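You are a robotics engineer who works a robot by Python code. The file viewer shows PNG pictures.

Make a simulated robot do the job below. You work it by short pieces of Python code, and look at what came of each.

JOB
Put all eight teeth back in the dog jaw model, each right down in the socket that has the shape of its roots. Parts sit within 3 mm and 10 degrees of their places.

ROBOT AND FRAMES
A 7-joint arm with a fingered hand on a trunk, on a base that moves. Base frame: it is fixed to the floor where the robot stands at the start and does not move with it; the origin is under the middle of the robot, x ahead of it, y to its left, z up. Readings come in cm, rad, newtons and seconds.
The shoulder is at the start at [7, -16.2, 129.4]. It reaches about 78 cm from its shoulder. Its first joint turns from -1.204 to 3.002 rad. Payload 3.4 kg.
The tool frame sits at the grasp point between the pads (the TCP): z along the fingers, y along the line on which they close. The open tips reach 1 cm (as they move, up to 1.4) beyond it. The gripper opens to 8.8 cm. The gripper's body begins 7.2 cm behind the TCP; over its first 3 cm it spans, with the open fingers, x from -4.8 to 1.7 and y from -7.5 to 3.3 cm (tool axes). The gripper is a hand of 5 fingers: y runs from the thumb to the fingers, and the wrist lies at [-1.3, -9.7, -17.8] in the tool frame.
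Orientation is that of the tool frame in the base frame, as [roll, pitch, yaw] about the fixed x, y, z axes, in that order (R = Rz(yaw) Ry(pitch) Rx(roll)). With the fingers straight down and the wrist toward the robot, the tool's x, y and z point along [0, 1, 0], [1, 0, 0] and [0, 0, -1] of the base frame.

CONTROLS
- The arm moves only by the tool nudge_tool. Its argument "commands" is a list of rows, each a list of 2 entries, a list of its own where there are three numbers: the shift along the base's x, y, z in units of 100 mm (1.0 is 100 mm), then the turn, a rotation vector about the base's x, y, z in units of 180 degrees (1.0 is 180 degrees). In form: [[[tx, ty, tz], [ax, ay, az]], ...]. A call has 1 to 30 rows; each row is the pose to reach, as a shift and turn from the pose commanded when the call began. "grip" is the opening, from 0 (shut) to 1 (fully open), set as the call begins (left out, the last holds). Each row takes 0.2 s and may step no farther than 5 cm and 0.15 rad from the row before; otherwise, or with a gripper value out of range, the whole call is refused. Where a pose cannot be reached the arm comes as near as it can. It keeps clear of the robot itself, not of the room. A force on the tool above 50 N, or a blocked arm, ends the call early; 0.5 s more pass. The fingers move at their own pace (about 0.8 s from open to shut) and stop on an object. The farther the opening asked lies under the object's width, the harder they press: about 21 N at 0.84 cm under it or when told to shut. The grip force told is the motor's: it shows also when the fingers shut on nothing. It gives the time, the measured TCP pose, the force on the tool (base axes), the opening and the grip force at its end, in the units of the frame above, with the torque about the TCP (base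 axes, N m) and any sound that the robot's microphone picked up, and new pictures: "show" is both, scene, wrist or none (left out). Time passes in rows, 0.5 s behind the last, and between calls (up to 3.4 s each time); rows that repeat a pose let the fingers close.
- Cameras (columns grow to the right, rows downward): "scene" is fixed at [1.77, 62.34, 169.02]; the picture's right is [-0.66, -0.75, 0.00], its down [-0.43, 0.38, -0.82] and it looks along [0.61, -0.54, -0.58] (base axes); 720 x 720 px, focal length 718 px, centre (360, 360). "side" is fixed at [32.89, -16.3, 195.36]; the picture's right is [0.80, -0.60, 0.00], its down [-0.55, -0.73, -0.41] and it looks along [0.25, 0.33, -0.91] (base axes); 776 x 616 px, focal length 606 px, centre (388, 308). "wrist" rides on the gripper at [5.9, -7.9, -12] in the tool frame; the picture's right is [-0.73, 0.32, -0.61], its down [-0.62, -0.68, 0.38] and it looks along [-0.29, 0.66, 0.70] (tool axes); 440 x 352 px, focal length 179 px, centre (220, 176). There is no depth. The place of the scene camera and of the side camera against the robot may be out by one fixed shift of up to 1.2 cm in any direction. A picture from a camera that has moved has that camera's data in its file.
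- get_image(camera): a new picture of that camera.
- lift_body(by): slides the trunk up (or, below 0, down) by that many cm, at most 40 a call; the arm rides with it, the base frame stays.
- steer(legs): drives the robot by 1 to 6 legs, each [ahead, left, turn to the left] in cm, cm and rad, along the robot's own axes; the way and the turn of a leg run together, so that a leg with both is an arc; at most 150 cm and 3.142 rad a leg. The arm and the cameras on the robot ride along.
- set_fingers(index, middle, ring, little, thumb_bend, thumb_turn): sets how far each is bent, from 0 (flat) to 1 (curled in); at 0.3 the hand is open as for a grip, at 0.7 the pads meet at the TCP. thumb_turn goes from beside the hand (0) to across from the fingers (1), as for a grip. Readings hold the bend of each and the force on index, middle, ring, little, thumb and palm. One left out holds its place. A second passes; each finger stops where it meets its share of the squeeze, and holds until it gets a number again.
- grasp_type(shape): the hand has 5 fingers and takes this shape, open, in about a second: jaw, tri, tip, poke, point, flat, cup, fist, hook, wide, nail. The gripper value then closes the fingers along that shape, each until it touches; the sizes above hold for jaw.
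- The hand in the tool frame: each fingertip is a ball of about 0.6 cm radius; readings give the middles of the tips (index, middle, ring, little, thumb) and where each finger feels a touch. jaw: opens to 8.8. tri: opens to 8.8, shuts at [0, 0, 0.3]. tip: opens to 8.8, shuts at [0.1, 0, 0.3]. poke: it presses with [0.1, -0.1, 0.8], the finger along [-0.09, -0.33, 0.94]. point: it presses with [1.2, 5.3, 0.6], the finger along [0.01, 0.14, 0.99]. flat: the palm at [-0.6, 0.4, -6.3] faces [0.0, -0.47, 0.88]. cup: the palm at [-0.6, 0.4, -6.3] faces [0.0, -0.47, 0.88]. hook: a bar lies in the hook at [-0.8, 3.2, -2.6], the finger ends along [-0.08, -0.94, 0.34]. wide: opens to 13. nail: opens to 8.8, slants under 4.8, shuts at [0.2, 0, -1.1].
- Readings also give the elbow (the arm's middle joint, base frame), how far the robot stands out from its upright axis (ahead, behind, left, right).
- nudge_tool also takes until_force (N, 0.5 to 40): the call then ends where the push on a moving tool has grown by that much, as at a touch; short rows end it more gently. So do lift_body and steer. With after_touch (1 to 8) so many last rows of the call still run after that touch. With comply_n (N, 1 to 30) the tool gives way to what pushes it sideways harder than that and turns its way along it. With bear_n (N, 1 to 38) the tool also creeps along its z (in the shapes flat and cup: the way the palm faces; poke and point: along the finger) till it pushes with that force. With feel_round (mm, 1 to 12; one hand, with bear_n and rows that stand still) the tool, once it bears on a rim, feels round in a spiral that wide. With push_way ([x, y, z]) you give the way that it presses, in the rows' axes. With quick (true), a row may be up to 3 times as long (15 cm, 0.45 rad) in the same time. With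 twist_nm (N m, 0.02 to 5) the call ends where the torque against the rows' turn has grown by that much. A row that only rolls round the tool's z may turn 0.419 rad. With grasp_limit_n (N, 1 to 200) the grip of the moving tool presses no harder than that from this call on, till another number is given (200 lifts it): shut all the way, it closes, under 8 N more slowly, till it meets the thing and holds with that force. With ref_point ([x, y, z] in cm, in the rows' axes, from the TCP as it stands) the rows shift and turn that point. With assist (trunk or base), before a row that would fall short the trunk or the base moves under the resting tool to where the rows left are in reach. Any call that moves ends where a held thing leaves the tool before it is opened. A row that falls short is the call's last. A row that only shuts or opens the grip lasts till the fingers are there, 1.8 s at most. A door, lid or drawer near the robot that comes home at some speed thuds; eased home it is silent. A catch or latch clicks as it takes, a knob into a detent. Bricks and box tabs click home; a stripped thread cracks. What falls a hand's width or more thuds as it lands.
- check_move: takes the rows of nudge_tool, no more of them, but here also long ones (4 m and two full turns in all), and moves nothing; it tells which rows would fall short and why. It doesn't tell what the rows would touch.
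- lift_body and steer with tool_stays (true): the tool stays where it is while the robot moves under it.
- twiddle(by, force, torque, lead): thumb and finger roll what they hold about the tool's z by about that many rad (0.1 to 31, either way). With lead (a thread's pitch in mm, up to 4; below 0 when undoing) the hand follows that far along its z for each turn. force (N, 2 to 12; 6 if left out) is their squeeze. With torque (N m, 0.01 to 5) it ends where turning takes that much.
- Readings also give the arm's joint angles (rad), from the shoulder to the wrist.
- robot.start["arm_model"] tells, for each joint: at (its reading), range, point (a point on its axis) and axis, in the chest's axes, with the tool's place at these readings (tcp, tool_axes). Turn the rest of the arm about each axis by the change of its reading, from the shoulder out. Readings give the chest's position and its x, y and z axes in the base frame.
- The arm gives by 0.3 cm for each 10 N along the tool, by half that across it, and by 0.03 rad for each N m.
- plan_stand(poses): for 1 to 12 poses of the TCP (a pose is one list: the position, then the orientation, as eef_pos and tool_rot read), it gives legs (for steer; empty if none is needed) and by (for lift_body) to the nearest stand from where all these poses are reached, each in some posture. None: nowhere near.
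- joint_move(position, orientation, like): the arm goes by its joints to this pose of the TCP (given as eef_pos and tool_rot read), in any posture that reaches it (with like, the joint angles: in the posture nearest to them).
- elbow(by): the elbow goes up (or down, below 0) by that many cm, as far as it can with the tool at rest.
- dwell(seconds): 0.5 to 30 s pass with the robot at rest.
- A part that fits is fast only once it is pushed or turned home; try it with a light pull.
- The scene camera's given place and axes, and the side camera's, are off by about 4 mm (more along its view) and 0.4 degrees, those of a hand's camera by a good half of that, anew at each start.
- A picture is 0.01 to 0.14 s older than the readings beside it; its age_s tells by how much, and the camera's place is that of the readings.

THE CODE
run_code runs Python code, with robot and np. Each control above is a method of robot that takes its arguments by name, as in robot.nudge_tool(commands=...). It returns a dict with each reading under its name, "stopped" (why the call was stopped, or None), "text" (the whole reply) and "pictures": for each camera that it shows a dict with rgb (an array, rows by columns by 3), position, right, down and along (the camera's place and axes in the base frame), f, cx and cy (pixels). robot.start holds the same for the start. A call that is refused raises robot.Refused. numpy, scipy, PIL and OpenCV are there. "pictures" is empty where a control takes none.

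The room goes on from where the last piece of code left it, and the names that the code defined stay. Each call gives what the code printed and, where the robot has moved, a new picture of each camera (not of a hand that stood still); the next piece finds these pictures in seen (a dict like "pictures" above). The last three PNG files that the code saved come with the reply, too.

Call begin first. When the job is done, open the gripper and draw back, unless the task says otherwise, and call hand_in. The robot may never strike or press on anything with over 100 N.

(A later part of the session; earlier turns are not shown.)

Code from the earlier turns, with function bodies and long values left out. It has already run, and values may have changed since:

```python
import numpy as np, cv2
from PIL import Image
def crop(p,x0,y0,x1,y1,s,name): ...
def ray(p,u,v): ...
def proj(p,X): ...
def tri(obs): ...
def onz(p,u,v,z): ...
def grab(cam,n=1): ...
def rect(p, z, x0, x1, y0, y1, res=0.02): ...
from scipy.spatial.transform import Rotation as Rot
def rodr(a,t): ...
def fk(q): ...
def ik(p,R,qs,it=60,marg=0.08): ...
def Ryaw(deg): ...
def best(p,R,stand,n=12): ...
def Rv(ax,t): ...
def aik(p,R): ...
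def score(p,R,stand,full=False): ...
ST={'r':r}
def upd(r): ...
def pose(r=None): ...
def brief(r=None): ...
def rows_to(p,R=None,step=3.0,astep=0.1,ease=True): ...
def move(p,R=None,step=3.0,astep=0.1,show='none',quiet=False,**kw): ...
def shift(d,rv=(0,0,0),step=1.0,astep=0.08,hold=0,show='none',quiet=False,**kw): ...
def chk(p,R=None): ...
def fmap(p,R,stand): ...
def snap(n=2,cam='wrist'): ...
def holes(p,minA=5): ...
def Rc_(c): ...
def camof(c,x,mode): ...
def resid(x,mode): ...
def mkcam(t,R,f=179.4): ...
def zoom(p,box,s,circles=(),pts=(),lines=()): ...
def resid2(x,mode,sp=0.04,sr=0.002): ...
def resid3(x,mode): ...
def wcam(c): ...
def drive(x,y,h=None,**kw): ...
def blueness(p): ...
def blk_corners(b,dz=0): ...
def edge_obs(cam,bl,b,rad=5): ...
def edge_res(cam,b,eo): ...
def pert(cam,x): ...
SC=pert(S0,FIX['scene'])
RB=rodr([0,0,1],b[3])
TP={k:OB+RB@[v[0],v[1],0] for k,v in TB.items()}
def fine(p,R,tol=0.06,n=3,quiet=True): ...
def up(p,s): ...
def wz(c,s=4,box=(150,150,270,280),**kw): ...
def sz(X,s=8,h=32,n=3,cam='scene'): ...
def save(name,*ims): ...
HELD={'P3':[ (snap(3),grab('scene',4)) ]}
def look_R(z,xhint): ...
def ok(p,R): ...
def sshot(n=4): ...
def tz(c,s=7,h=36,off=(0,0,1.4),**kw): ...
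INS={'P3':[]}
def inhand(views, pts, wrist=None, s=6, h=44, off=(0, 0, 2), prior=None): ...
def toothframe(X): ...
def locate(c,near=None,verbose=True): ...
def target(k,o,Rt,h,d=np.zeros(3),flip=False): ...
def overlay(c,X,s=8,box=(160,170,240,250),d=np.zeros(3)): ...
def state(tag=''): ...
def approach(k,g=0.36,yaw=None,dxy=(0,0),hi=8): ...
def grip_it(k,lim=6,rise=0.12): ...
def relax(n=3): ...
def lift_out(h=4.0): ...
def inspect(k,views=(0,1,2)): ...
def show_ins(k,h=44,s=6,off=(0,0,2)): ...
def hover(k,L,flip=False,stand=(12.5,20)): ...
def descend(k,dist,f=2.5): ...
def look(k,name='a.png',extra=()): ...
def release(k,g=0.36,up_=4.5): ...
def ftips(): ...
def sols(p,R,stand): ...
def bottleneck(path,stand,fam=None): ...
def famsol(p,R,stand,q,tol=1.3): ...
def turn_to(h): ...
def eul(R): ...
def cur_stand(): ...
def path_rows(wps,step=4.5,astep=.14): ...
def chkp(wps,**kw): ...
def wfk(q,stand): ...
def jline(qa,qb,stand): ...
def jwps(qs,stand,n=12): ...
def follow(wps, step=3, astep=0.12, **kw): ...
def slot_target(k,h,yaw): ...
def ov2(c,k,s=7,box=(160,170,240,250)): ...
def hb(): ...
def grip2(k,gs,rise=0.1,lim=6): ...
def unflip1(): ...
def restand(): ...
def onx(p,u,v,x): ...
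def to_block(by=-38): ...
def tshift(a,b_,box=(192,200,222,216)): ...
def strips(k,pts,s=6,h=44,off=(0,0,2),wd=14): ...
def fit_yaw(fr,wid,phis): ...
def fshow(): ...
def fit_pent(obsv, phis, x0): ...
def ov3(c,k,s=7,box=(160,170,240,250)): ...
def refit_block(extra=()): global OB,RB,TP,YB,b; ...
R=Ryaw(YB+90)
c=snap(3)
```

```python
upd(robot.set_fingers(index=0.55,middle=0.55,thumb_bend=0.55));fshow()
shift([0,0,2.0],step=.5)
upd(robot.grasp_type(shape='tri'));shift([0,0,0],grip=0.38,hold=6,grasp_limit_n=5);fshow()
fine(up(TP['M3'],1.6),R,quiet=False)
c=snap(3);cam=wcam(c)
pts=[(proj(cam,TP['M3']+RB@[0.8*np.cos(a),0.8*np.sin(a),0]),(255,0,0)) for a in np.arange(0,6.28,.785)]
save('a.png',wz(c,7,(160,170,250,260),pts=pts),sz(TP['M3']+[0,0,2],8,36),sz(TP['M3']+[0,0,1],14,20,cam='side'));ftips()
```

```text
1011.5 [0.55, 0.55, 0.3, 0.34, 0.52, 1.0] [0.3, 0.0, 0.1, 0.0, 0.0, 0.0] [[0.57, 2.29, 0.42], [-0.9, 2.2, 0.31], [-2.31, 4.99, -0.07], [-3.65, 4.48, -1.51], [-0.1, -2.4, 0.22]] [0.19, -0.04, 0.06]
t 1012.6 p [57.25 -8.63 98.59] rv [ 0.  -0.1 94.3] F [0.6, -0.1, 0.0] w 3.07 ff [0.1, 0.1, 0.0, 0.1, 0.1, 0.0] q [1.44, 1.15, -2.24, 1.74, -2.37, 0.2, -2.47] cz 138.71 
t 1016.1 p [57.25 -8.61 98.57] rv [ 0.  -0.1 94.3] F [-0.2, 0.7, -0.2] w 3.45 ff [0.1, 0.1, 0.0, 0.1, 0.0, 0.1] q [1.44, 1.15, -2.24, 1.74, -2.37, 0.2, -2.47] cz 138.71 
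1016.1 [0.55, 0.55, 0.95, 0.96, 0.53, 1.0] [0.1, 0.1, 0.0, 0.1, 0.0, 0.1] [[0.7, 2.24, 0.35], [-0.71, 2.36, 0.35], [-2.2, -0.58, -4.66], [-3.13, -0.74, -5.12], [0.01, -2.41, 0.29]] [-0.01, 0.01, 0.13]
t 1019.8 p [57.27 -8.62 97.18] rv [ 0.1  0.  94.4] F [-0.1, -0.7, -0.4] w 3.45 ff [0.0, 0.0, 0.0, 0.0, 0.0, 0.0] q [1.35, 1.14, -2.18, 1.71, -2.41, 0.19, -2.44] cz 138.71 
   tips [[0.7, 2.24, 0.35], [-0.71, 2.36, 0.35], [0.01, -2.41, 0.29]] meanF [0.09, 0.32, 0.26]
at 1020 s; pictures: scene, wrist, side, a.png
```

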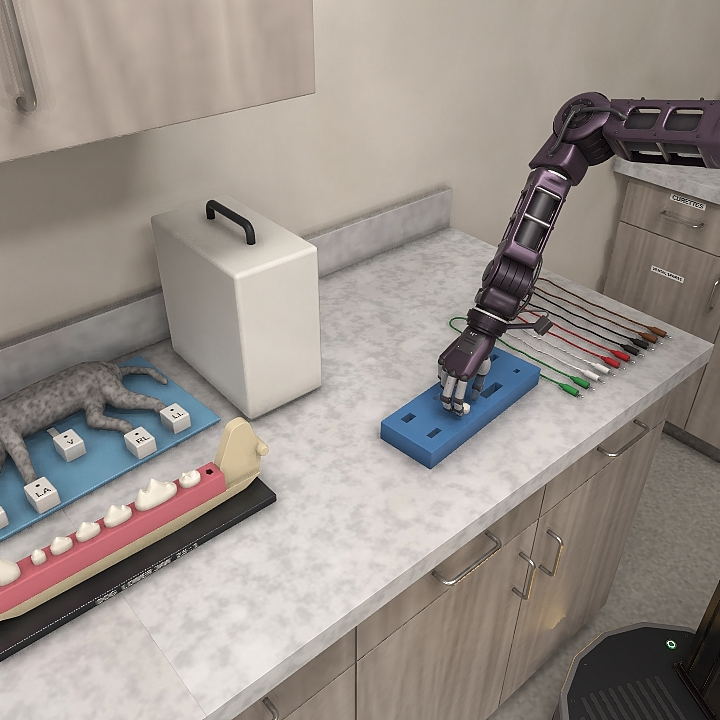

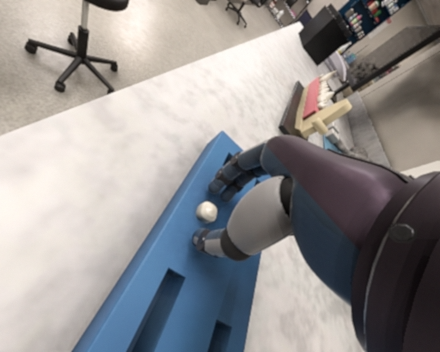

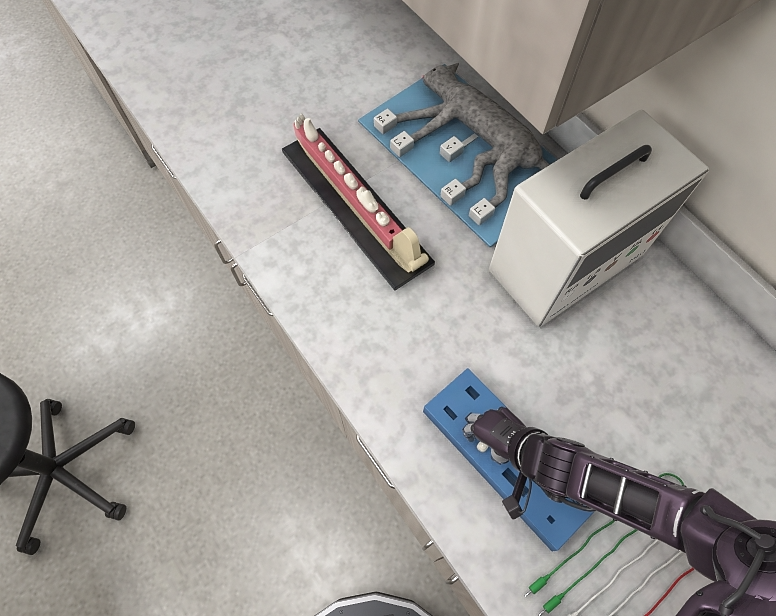

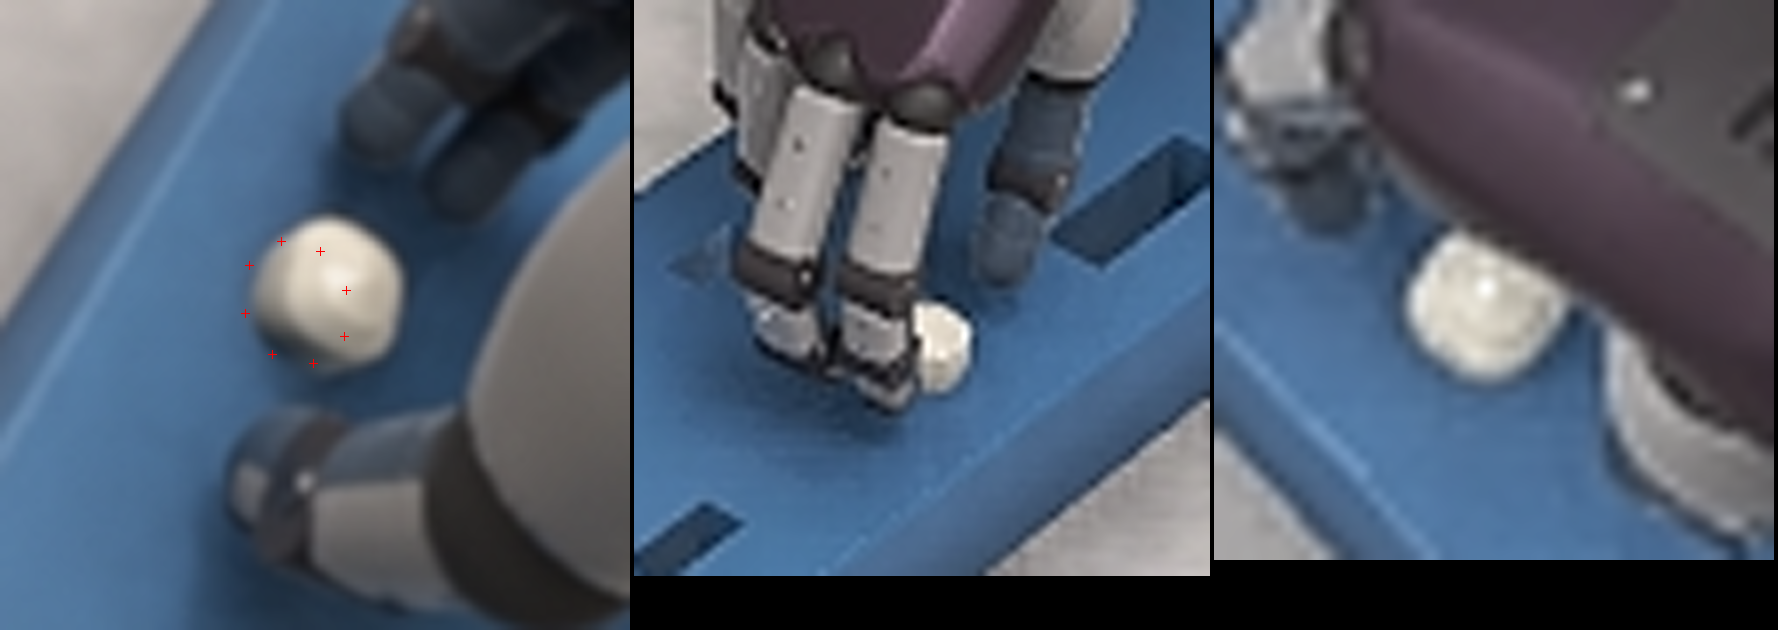

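```python
ims=grip2('M3',(0.27,0.2,0.135),rise=0.02,lim=6);fshow()
shift([0,0,0],hold=4,grasp_limit_n=200);fshow()
c=snap(3)
save('a.png',wz(c,12,(185,188,235,238)),wz(HELD['M3'],12,(185,188,235,238)))
```

```text
t 1023.2 p [56.97 -8.64 96.62] rv [ 0.1  0.  94.4] F [0.1, -1.0, 1.5] w 3.47 ff [0.8, 0.2, 0.0, 0.0, 0.4, 0.0] q [1.32, 1.13, -2.15, 1.69, -2.43, 0.18, -2.43] cz 138.71 STOP:stopped in row 15: the force on the tool changed by as much as was asked; the commanded pose now lies on the row's line, as far along as the tool got
t 1024.0 p [56.99 -8.58 96.62] rv [-0.1  0.  94.4] F [0.1, -0.2, 3.0] w 3.17 ff [0.1, 0.1, 0.0, 0.0, 2.9, 0.1] q [1.32, 1.13, -2.15, 1.69, -2.43, 0.18, -2.43] cz 138.64 
t 1025.4 p [56.97 -8.57 96.59] rv [ 0.1  0.  94.4] F [0.2, 0.8, 0.8] w 2.28 ff [0.3, 0.0, 0.1, 0.0, 0.6, 0.0] q [1.32, 1.13, -2.15, 1.7, -2.43, 0.18, -2.43] cz 138.64 
   tips [[0.69, 1.75, 0.3], [-0.69, 1.87, 0.33], [0.02, -1.98, 0.38]] meanF [0.04, -0.16, 0.79]
t 1027.2 p [56.98 -8.57 96.61] rv [-0.  -0.1 94.4] F [-0.2, -1.0, 0.9] w 1.59 ff [0.5, 0.6, 0.0, 0.1, 0.0, 0.1] q [1.32, 1.13, -2.15, 1.7, -2.43, 0.18, -2.43] cz 138.64 
   tips [[0.71, 1.28, 0.33], [-0.66, 1.34, 0.42], [-0.04, -1.28, 0.17]] meanF [0.23, 0.01, 0.67]
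t 1028.3 p [57.08 -8.76 96.54] rv [ 0.1  0.  94.4] F [0.4, 0.0, -0.5] w 1.44 ff [1.8, 2.2, 0.0, 0.0, 4.0, 0.0] q [1.32, 1.13, -2.15, 1.7, -2.43, 0.18, -2.43] cz 138.72 
   tips [[0.81, 1.23, 0.29], [-0.69, 1.12, 0.32], [0.02, -1.12, 0.22]] meanF [0.26, 0.04, 0.18]
1028.3 [0.65, 0.65, 1.0, 1.0, 0.64, 1.0] [1.8, 2.2, 0.0, 0.0, 4.0, 0.0] [[0.81, 1.23, 0.29], [-0.69, 1.12, 0.32], [-2.13, -0.56, -5.33], [-3.09, -0.49, -5.88], [0.02, -1.12, 0.22]] [0.26, 0.04, 0.18]
t 1029.4 p [57.07 -8.76 96.54] rv [ 0.1  0.  94.4] F [-0.3, -1.0, 0.4] w 1.42 ff [2.3, 2.1, 0.0, 0.0, 4.4, 0.1] q [1.32, 1.13, -2.15, 1.7, -2.43, 0.18, -2.43] cz 138.72 
1029.4 [0.65, 0.65, 1.0, 1.0, 0.64, 1.0] [2.3, 2.1, 0.0, 0.0, 4.4, 0.1] [[0.62, 1.09, 0.3], [-0.69, 1.12, 0.32], [-2.2, -0.36, -5.51], [-3.07, -0.35, -5.97], [0.02, -1.12, 0.22]] [0.29, 0.07, 0.01]
at 1029 s; pictures: scene, wrist, side, a.png
```

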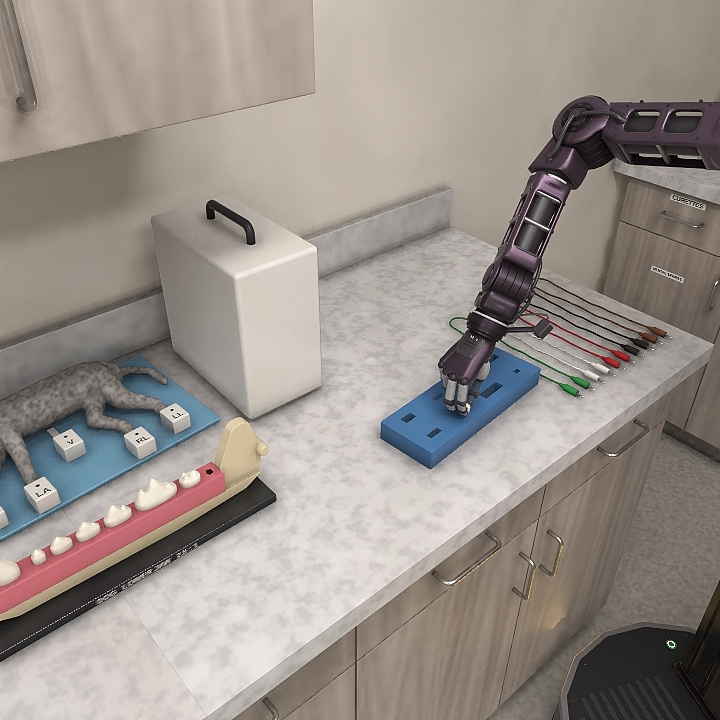

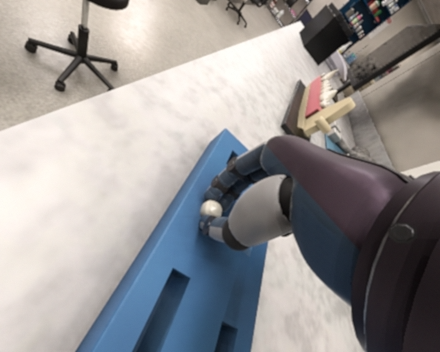

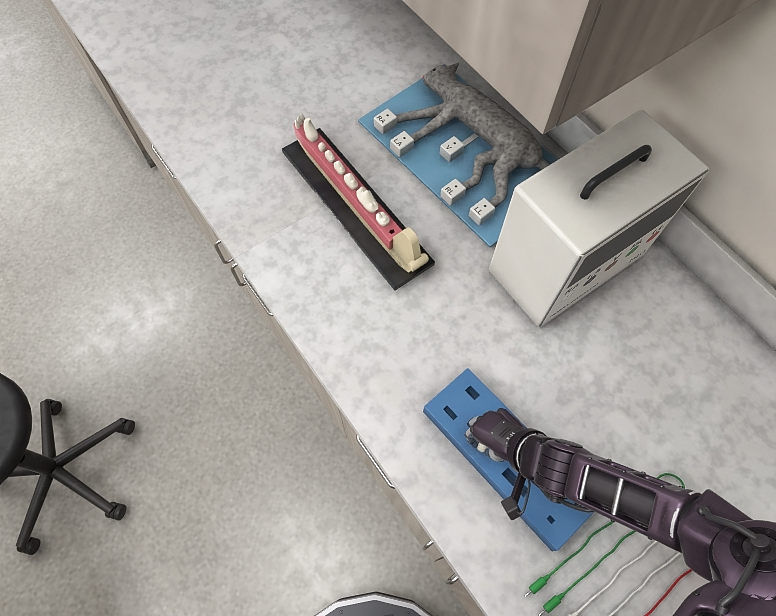

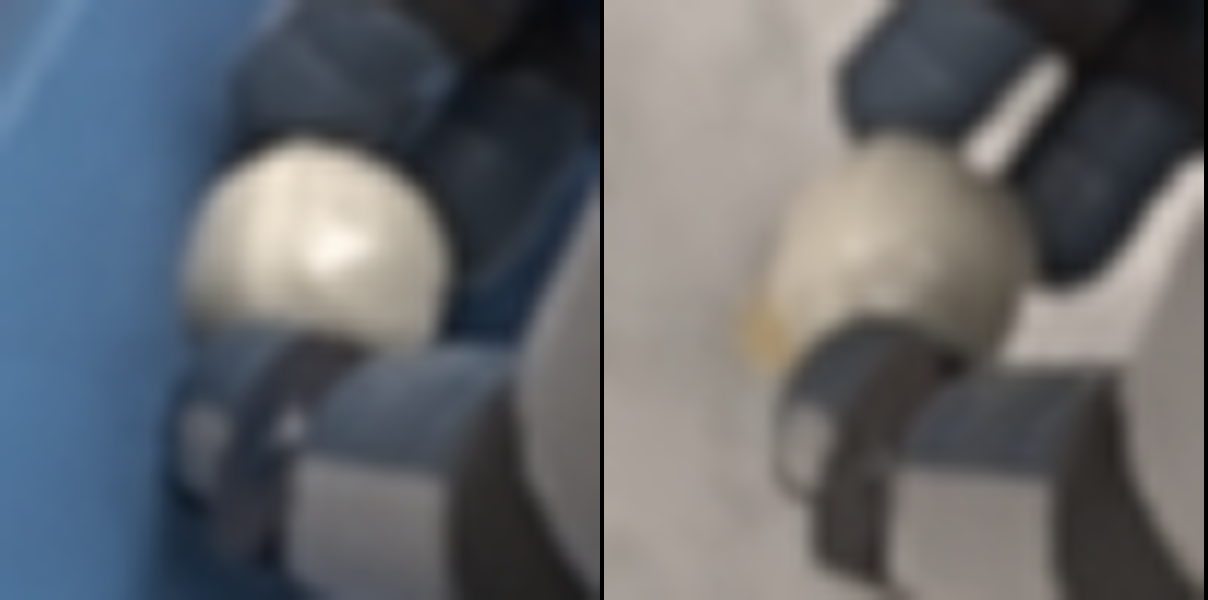

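```python
for i in range(6):
    upd(robot.set_fingers(ring=0.3,little=0.3));fshow()
    if max(ST['r']['bend'][2:4])<0.33:break
upd(robot.dwell(seconds=1));fshow()
c=snap(3)
save('a.png',wz(c,12,(185,188,235,238)),sz(TP['M3']+[0,0,2],8,36))
```

```text
1030.7 [0.65, 0.65, 0.85, 0.86, 0.64, 1.0] [2.3, 2.2, 0.0, 0.1, 4.3, 0.0] [[0.62, 1.09, 0.3], [-0.69, 1.12, 0.32], [-2.24, -0.09, -3.26], [-3.09, -0.35, -3.94], [0.02, -1.12, 0.22]] [0.25, 0.02, 0.07]
1031.9 [0.65, 0.65, 0.7, 0.73, 0.64, 1.0] [2.4, 2.0, 0.0, 0.0, 4.3, 0.0] [[0.62, 1.09, 0.3], [-0.69, 1.12, 0.32], [-2.12, 1.74, -1.36], [-3.38, 0.96, -2.38], [0.02, -1.12, 0.22]] [0.12, -0.21, -0.19]
1033.0 [0.65, 0.65, 0.51, 0.64, 0.63, 1.0] [2.3, 2.0, 0.0, 0.0, 4.3, 0.0] [[0.62, 1.09, 0.3], [-0.69, 1.12, 0.32], [-2.31, 2.86, -0.47], [-3.18, 1.95, -1.74], [0.02, -1.12, 0.22]] [0.11, -0.03, 0.13]
1034.0 [0.65, 0.65, 0.41, 0.55, 0.64, 1.0] [2.3, 2.0, 0.0, 0.0, 4.2, 0.1] [[0.62, 1.09, 0.3], [-0.69, 1.12, 0.32], [-2.23, 3.89, -0.12], [-3.3, 2.66, -1.25], [0.02, -1.12, 0.22]] [-0.2, 0.12, 0.03]
1035.0 [0.65, 0.65, 0.31, 0.46, 0.64, 1.0] [2.3, 2.1, 0.0, 0.0, 4.2, 0.1] [[0.62, 1.09, 0.3], [-0.69, 1.12, 0.32], [-2.26, 4.89, 0.0], [-3.46, 3.56, -1.21], [0.02, -1.12, 0.22]] [0.17, -0.01, -0.09]
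1035.9 [0.65, 0.65, 0.3, 0.38, 0.64, 1.0] [2.3, 2.0, 0.0, 0.0, 4.2, 0.1] [[0.62, 1.09, 0.3], [-0.69, 1.12, 0.32], [-2.3, 4.92, -0.03], [-3.53, 4.29, -1.38], [0.02, -1.12, 0.22]] [0.17, -0.21, 0.35]
1036.9 [0.65, 0.65, 0.3, 0.36, 0.64, 1.0] [2.3, 1.9, 0.0, 0.0, 4.2, 0.0] [[0.62, 1.09, 0.3], [-0.69, 1.12, 0.32], [-2.3, 4.92, -0.03], [-3.5, 4.4, -1.4], [0.02, -1.12, 0.22]] [0.47, 0.11, -0.18]
at 1037 s; pictures: scene, wrist, side, a.png
```

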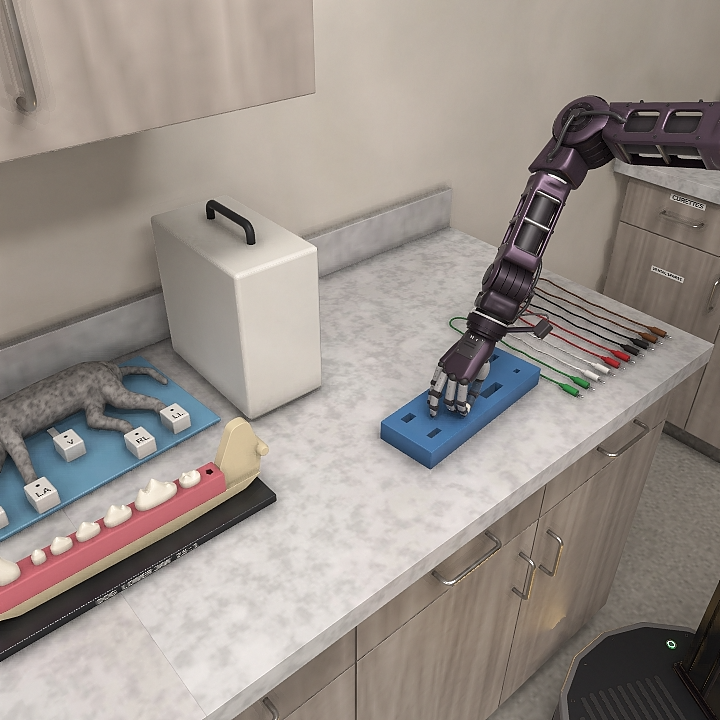

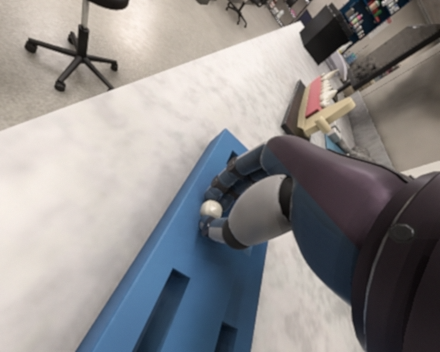

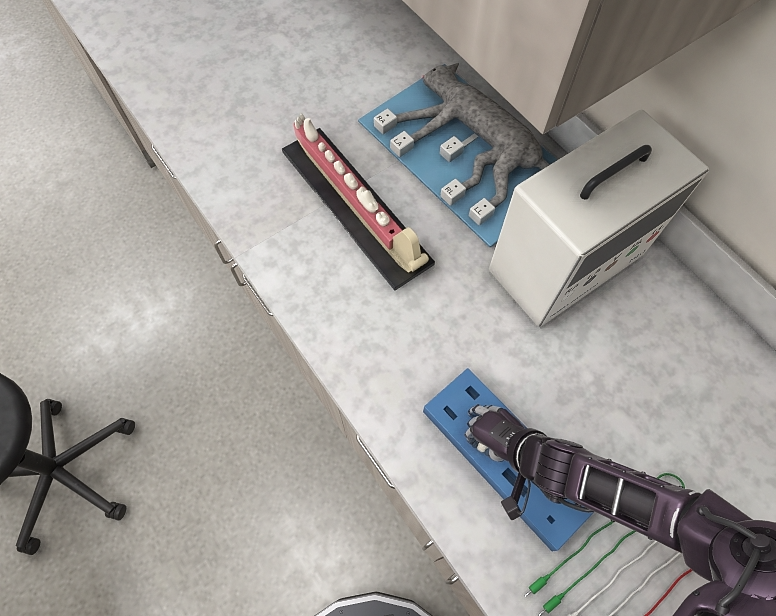

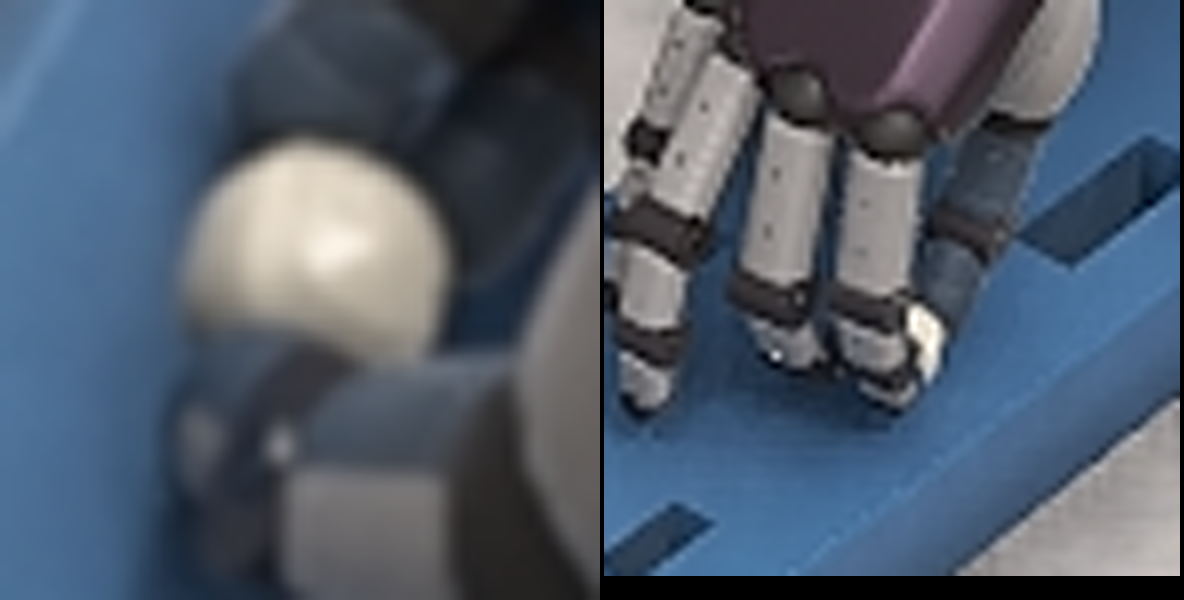

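```python
c=lift_out(3.0);fshow()
upd(robot.dwell(seconds=2));fshow();c2=snap(3)
save('a.png',wz(c,12,(185,188,235,238)),wz(c2,12,(185,188,235,238)),sz(TP['M3']+[0,0,3],10,26))
```

```text
t 1038.2 p [56.99 -8.78 97.55] rv [-0.   0.1 94.4] F [-0.7, -0.3, -0.3] w 0.91 ff [2.4, 2.0, 0.0, 0.0, 4.4, 0.0] q [1.37, 1.14, -2.18, 1.73, -2.4, 0.2, -2.45] cz 138.72 
t 1039.5 p [57.11 -8.62 99.62] rv [-0.  -0.1 94.4] F [0.6, 0.4, 0.4] w 0.91 ff [2.4, 2.1, 0.1, 0.0, 4.3, 0.0] q [1.48, 1.17, -2.26, 1.78, -2.33, 0.22, -2.49] cz 138.72 
[[0.62, 1.09, 0.3], [-0.69, 1.12, 0.32], [0.02, -1.12, 0.22]]
1039.5 [0.65, 0.65, 0.3, 0.36, 0.64, 1.0] [2.4, 2.1, 0.1, 0.0, 4.3, 0.0] [[0.62, 1.09, 0.3], [-0.69, 1.12, 0.32], [-2.3, 4.92, -0.03], [-3.5, 4.4, -1.4], [0.02, -1.12, 0.22]] None
1041.5 [0.65, 0.65, 0.3, 0.36, 0.64, 1.0] [2.5, 2.1, 0.0, 0.0, 4.3, 0.0] [[0.62, 1.09, 0.3], [-0.69, 1.12, 0.32], [-2.3, 4.92, -0.03], [-3.5, 4.4, -1.4], [0.02, -1.12, 0.22]] [0.01, -0.1, -0.01]
at 1042 s; pictures: scene, wrist, side, a.png
```

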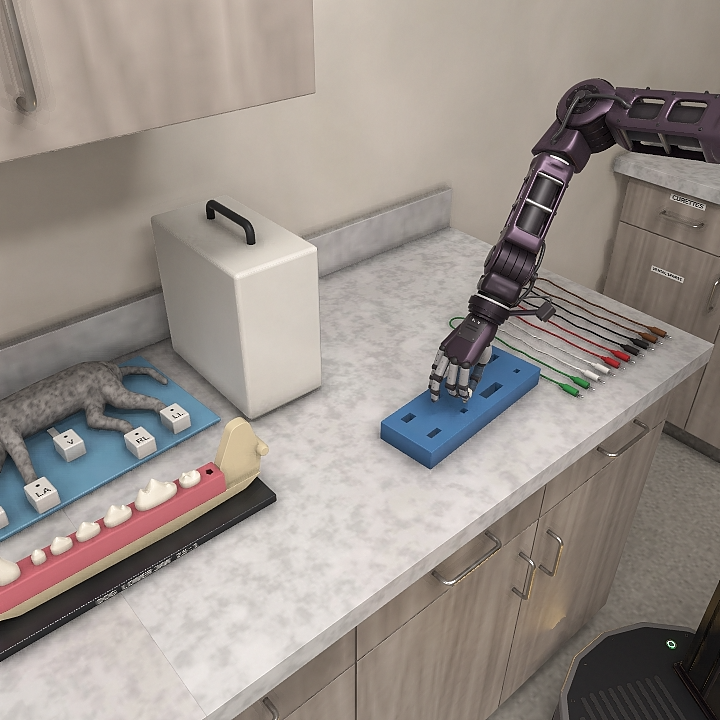

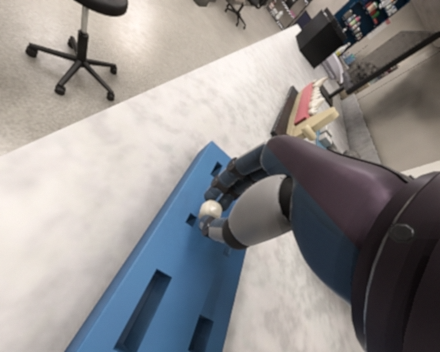

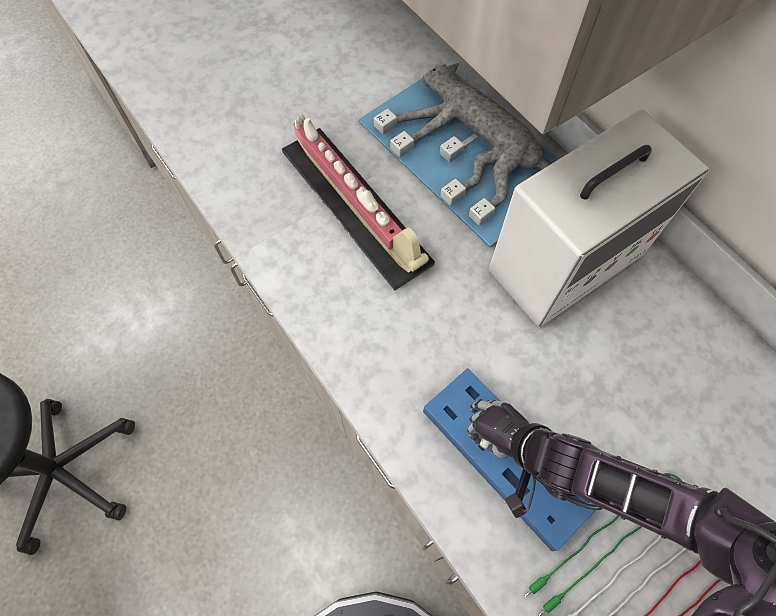

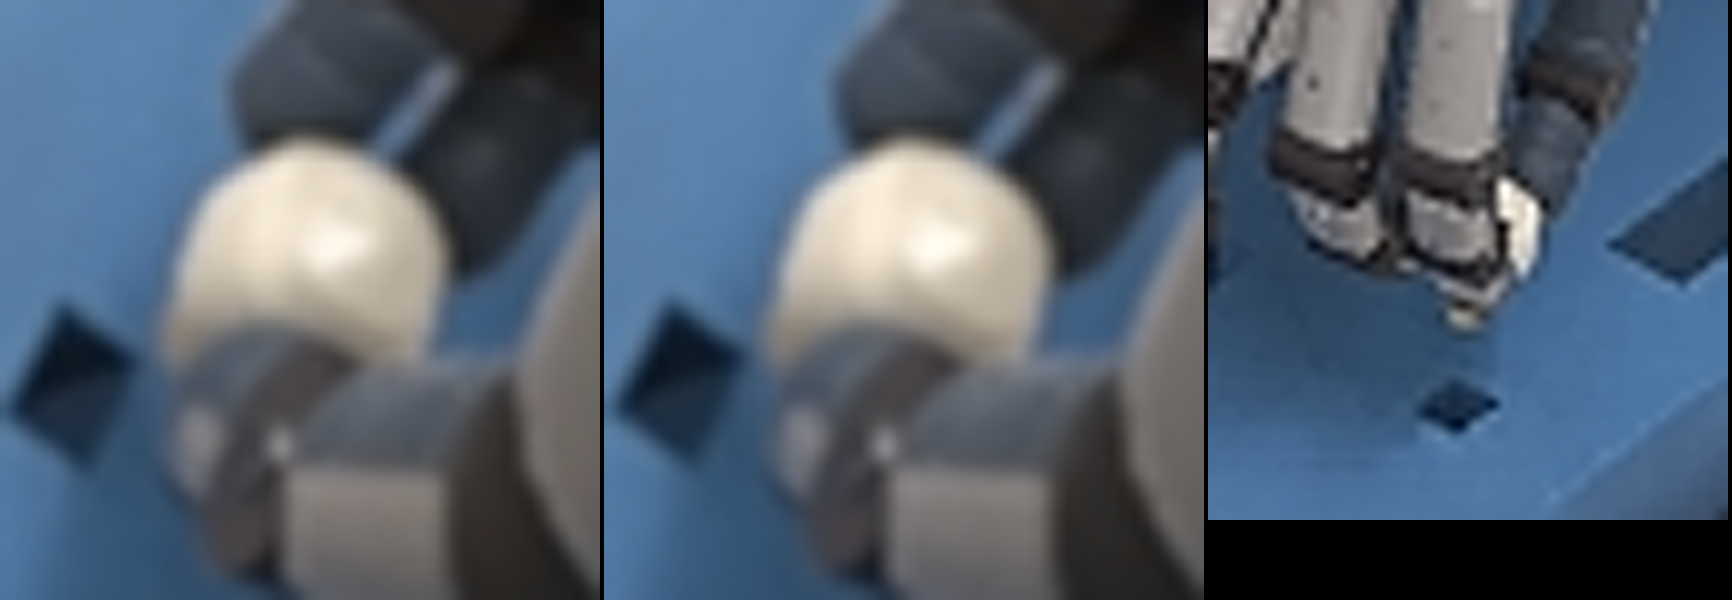

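```python
P=TP['M3']
g=follow([(P+[0,0,10],R),(P+[0,4,18],Ryaw(50)),(np.array([57.1,4.7,120.4]),Ryaw(15))],step=2,astep=.1)
if g:
    drive(4.4,-34);turn_to(0.845);upd(robot.lift_body(by=133-ST['r']['chest position'][2]));brief();fshow()
    INS['M3old']=INS['M3'];HELD['M3old']=HELD['M3']
    w0=inspect('M3');show_ins('M3');fshow()
    save('a.png',wz(w0,12,(185,188,235,238)),wz(HELD['M3'],12,(185,188,235,238)))
```

```text
t 1045.6 p [ 57.07   4.61 120.38] rv [-0.   0.3 15.4] F [0.1, -1.1, -0.6] w 0.91 ff [2.5, 2.1, 0.1, 0.1, 4.2, 0.0] q [1.98, 0.63, -2.2, 1.7, -1.92, 1.35, -1.2] cz 138.66 
t 1047.3 p [ 48.68   6.67 120.36] rv [-0.1  0.4 15.4] F [-0.1, -1.4, 0.2] w 0.91 ff [2.5, 2.1, 0.0, 0.0, 4.2, 0.0] q [1.98, 0.63, -2.2, 1.7, -1.92, 1.35, -1.2] cz 138.72 
   base [4.29, -34.22, 138.72] [3.82, -34.2, 1.103]
t 1048.8 p [ 57.49  -5.74 120.25] rv [-0.1  0.3  0.8] F [-0.6, -0.3, -0.1] w 0.91 ff [2.4, 2.0, 0.1, 0.1, 4.0, 0.0] q [1.98, 0.63, -2.19, 1.7, -1.92, 1.36, -1.2] cz 138.72 
t 1050.0 p [ 57.47  -5.77 114.77] rv [-0.1  0.3  0.8] F [-0.1, 0.0, 0.3] w 0.91 ff [2.5, 2.0, 0.0, 0.0, 4.1, 0.1] q [1.97, 0.63, -2.19, 1.7, -1.92, 1.36, -1.2] cz 133.1 
1050.0 [0.65, 0.65, 0.3, 0.36, 0.64, 1.0] [2.5, 2.0, 0.0, 0.0, 4.1, 0.1] [[0.62, 1.09, 0.3], [-0.69, 1.12, 0.32], [-2.3, 4.92, -0.03], [-3.5, 4.4, -1.4], [0.02, -1.12, 0.22]] None
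t 1054.5 p [ 58.53  18.4  111.82] rv [-0.1  0.1 -0.2] F [0.4, -0.3, -0.7] w 0.91 ff [2.5, 2.1, 0.0, 0.0, 4.1, 0.0] q [1.93, 0.55, -2.25, 1.61, -1.91, 1.28, -1.16] cz 132.82 
   base [4.74, -11.56, 132.82] [4.32, -11.59, 0.85]
t 1072.6 p [ 58.68  18.54 111.77] rv [-0.2  0.4  0.2] F [0.6, 0.5, -0.5] w 0.87 ff [2.6, 2.2, 0.1, 0.0, 3.9, 0.0] q [2.0, 0.49, -2.39, 1.59, -1.84, 1.18, -1.14] cz 132.76 
[[0.62, 1.09, 0.3], [-0.7, 1.11, 0.24], [0.02, -1.12, 0.22]]
1072.6 [0.65, 0.66, 0.3, 0.36, 0.64, 1.0] [2.6, 2.2, 0.1, 0.0, 3.9, 0.0] [[0.62, 1.09, 0.3], [-0.7, 1.11, 0.24], [-2.3, 4.92, -0.03], [-3.5, 4.4, -1.4], [0.02, -1.12, 0.22]] None
at 1073 s; pictures: scene, wrist, side, b.png, a.png
```

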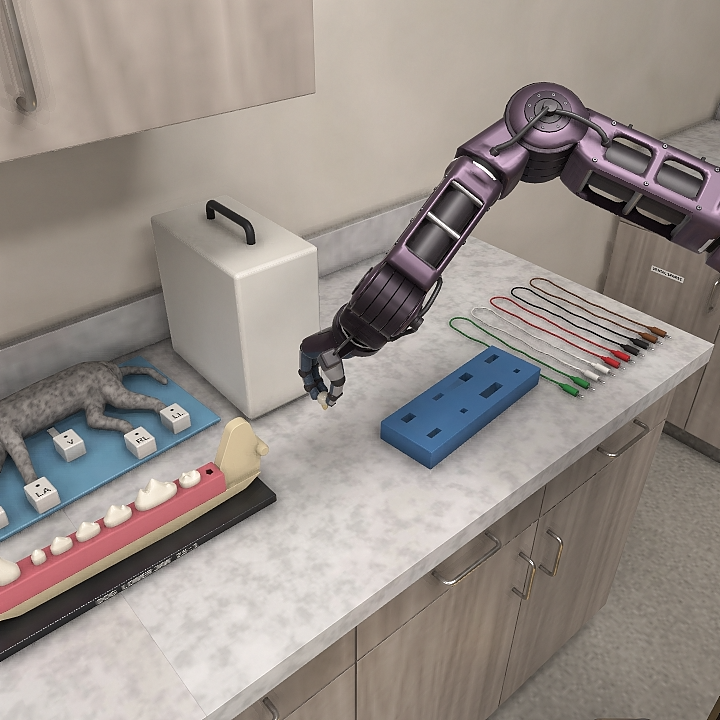

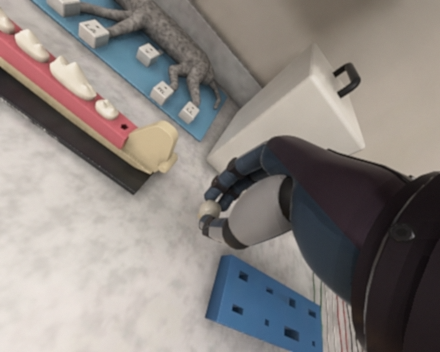

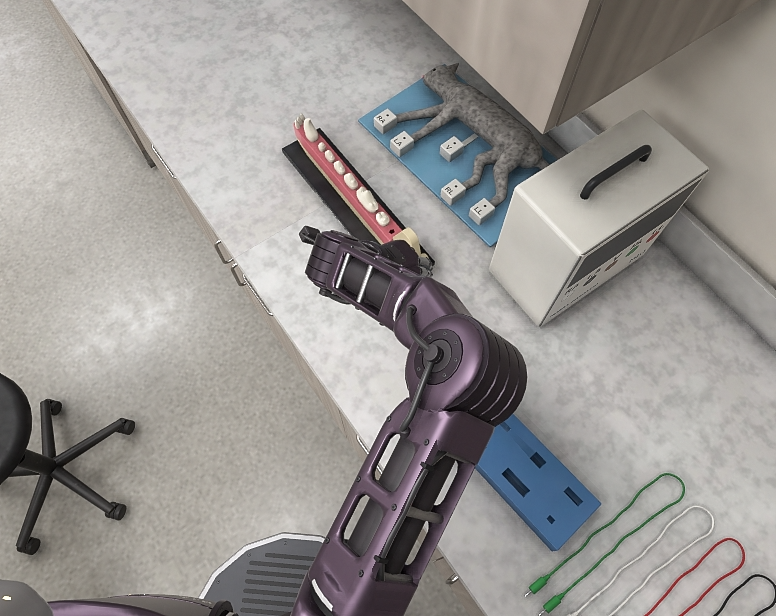

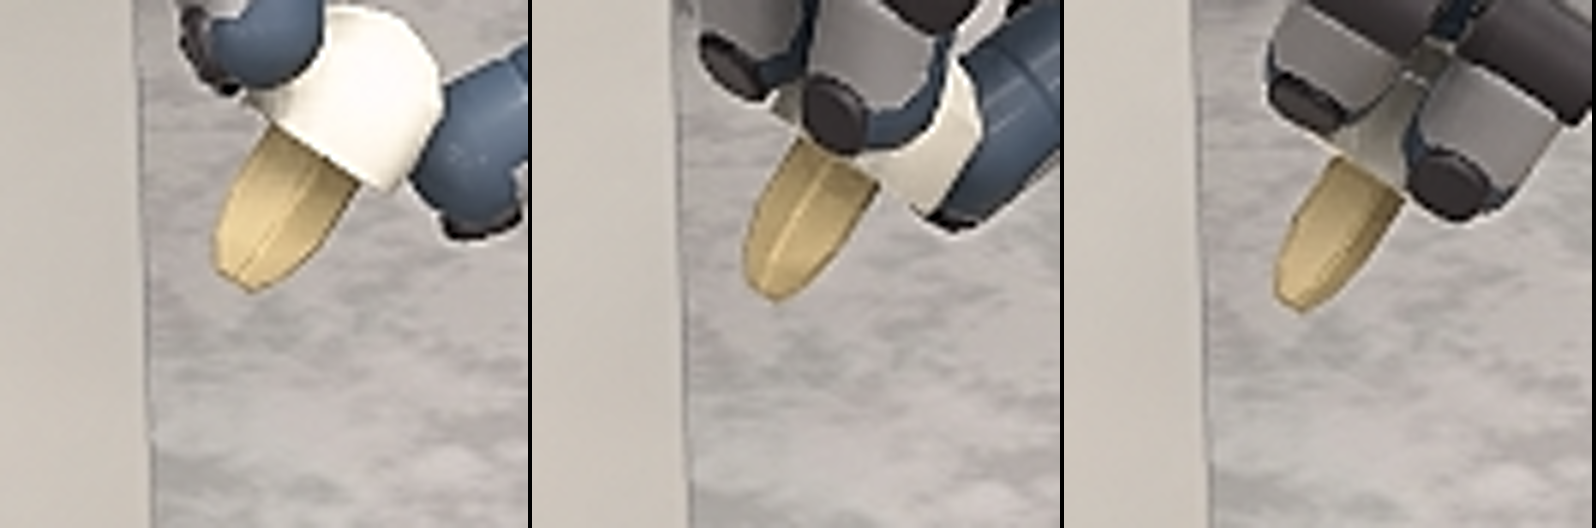

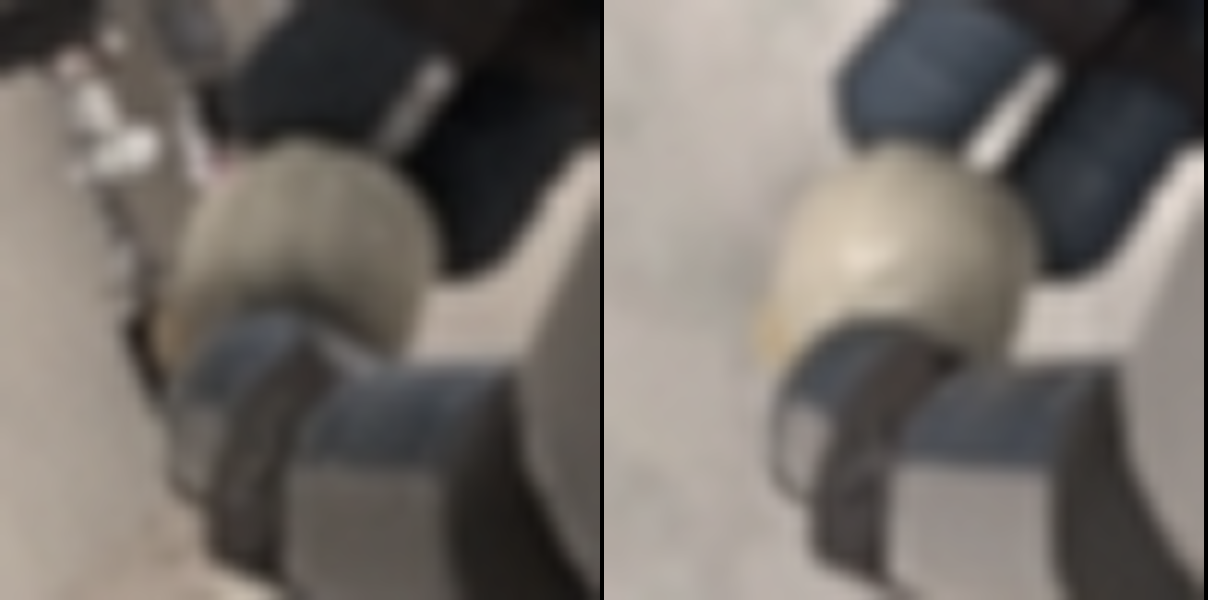

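```python
pts={'ft':{0:(235,283),1:(233,295),2:(226,306)},'fb':{0:(318,152),1:(311,158),2:(306,176)}}
X=inhand(INS['M3'],pts,s=6,h=44,prior=(np.array([-3.3,-1.0]),2.0))
o,Rt=toothframe(X)
S=strips('M3',pts)
save('a.png',*S)
print(S[0].shape)
```

```text
cost 3.83 g [-3.3 -1. ] dv [ 0.9 -1.2  0.  -0.4 -0.9  1.6]
   ft [ 0.05 -0.01  2.32] wrist px [197.8 217.2]
   fb [ 0.01 -0.01  0.93] wrist px [206.5 213.8]
root length 1.39
origin [ 0.01 -0.01  0.93] rotvec deg (tool) [0.1 1.5 0. ]
0 phi 3.1
1 phi 49.6
2 phi 85.0
(474, 392, 3)
at 1073 s; pictures: a.png
```

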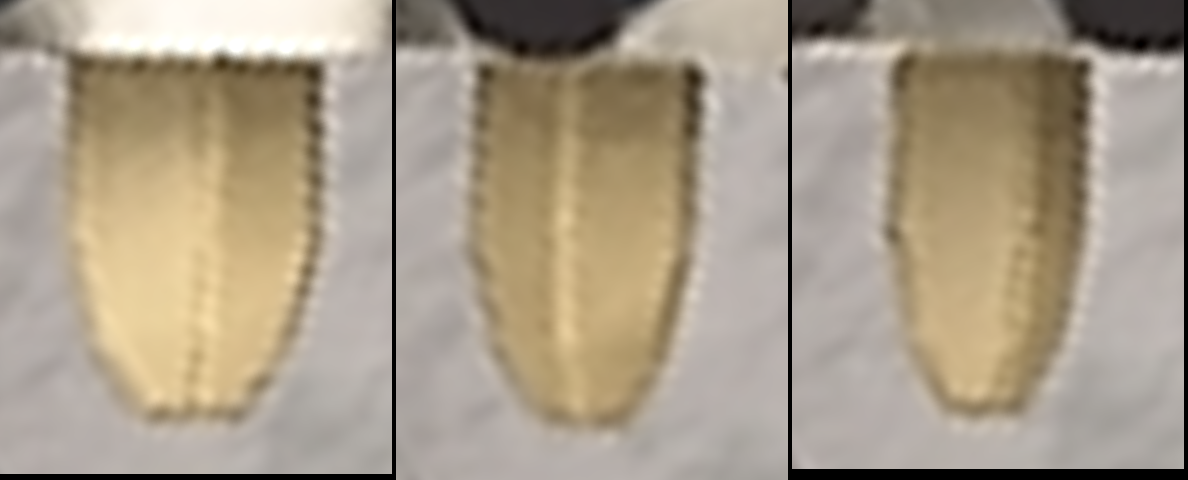

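```python
dist=[(c['tp']+c['tR']@X['fb']-SC['position'])@SC['along'] for c in INS['M3']];print(dist)
wid=[w/14*d/718 for w,d in zip((258,229,198),dist)];print(wid)
psi=fit_pent([(wid[0],[(0.539,0)]),(wid[1],[(0.389,1)]),(wid[2],[(0.70,1)])],[3.1,49.6,85.0],[.4,.5,0])
Rt=look_R(X['ft']-X['fb'],[np.cos(np.radians(psi)),np.sin(np.radians(psi)),0]);o=X['fb']
print(psi,np.degrees(Rot.from_matrix(Rt).as_rotvec()))
pT,RT=target('M3',o,Rt,0);print(pT,np.degrees(Rot.from_matrix(RT@Ryaw(0).T).as_rotvec()))
print([(pT+RT@t).round(2).tolist() for t in np.array(ST['r']['fingertips'])])
```

```text
[np.float64(38.654645789972975), np.float64(38.51072055546075), np.float64(38.7790317968038)]
[np.float64(0.9921307813184468), np.float64(0.8773333672105563), np.float64(0.7638527950424941)]
[ 0.44  0.53 -7.76] [-0.4  1.  -1.3 -2.   2.3 -0.3]
-7.757372232321332 [ 0.02696509  1.52011384 -7.75792206]
[ 68.55757347  31.0995537  100.22523392] [-1.52060094 -0.01396694 -8.73786452]
[[69.73, 31.54, 99.91], [69.55, 30.23, 100.01], [73.07, 28.08, 100.33], [72.38, 27.01, 101.73], [67.45, 31.28, 100.0]]
at 1073 s; pictures: none, as the robot has not moved
```

```python
import matplotlib
matplotlib.use('Agg')
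import matplotlib.pyplot as plt
ptsold={'ft':{0:(244,291),1:(243,298),2:(241,298)},'fb':{0:(310,153),1:(306,163),2:(316,168)}}
So=strips('M3old',ptsold)
fig,ax=plt.subplots(2,3,figsize=(16,8))
for j,SS in enumerate((S,So)):
    for i,im in enumerate(SS):
        for (a0,a1),col in(((85,140),'b'),((140,215),'r')):
            seg=im[a0:a1].astype(float).mean(0)
            ax[j,i].plot(seg.mean(1),col);ax[j,i].plot(seg[:,0]-seg[:,2]+60,col+'--')
        ax[j,i].set_xticks(range(40,360,20));ax[j,i].grid();ax[j,i].set_xlim(40,350)
plt.tight_layout();plt.savefig('a.png',dpi=95)
save('b.png',*So)
```

```text
Traceback (most recent call last):
  File "code130", line 1, in <module>
    import matplotlib
ModuleNotFoundError: No module named 'matplotlib'
at 1073 s; pictures: none, as the robot has not moved
```

```python
ptsold={'ft':{0:(244,291),1:(243,298),2:(241,298)},'fb':{0:(310,153),1:(306,163),2:(316,168)}}
So=strips('M3old',ptsold)
def prof(im,rng=(95,200)):
    seg=im[rng[0]:rng[1]].astype(float).mean(0)
    band=cv2.resize(np.clip((seg[None]-60)*1.6,0,255).astype(np.uint8),(392*2,90),interpolation=cv2.INTER_LINEAR)
    cvs=np.full((330,784,3),255,np.uint8)
    for x in range(0,392,20):
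        cv2.line(cvs,(2*x,0),(2*x,310),(220,220,220),1);cv2.putText(cvs,str(x),(2*x-10,325),0,.35,(0,0,0),1)
    g=seg.mean(1);y=seg[:,0]-seg[:,2]
    cv2.polylines(cvs,[np.c_[np.arange(392)*2,310-(g-70)*2].astype(np.int32)],False,(255,0,0),1,cv2.LINE_AA)
    cv2.polylines(cvs,[np.c_[np.arange(392)*2,310-y*2].astype(np.int32)],False,(0,0,255),1,cv2.LINE_AA)
    return np.vstack([band,cvs])
A=np.vstack([np.hstack([prof(a)[:,80:700],prof(b_)[:,80:700]]) for a,b_ in zip(S,So)])
Image.fromarray(A).save('a.png');save('b.png',*So)
```

```text
0 phi 3.1
1 phi 49.5
2 phi 85.0
at 1073 s; pictures: a.png, b.png
```

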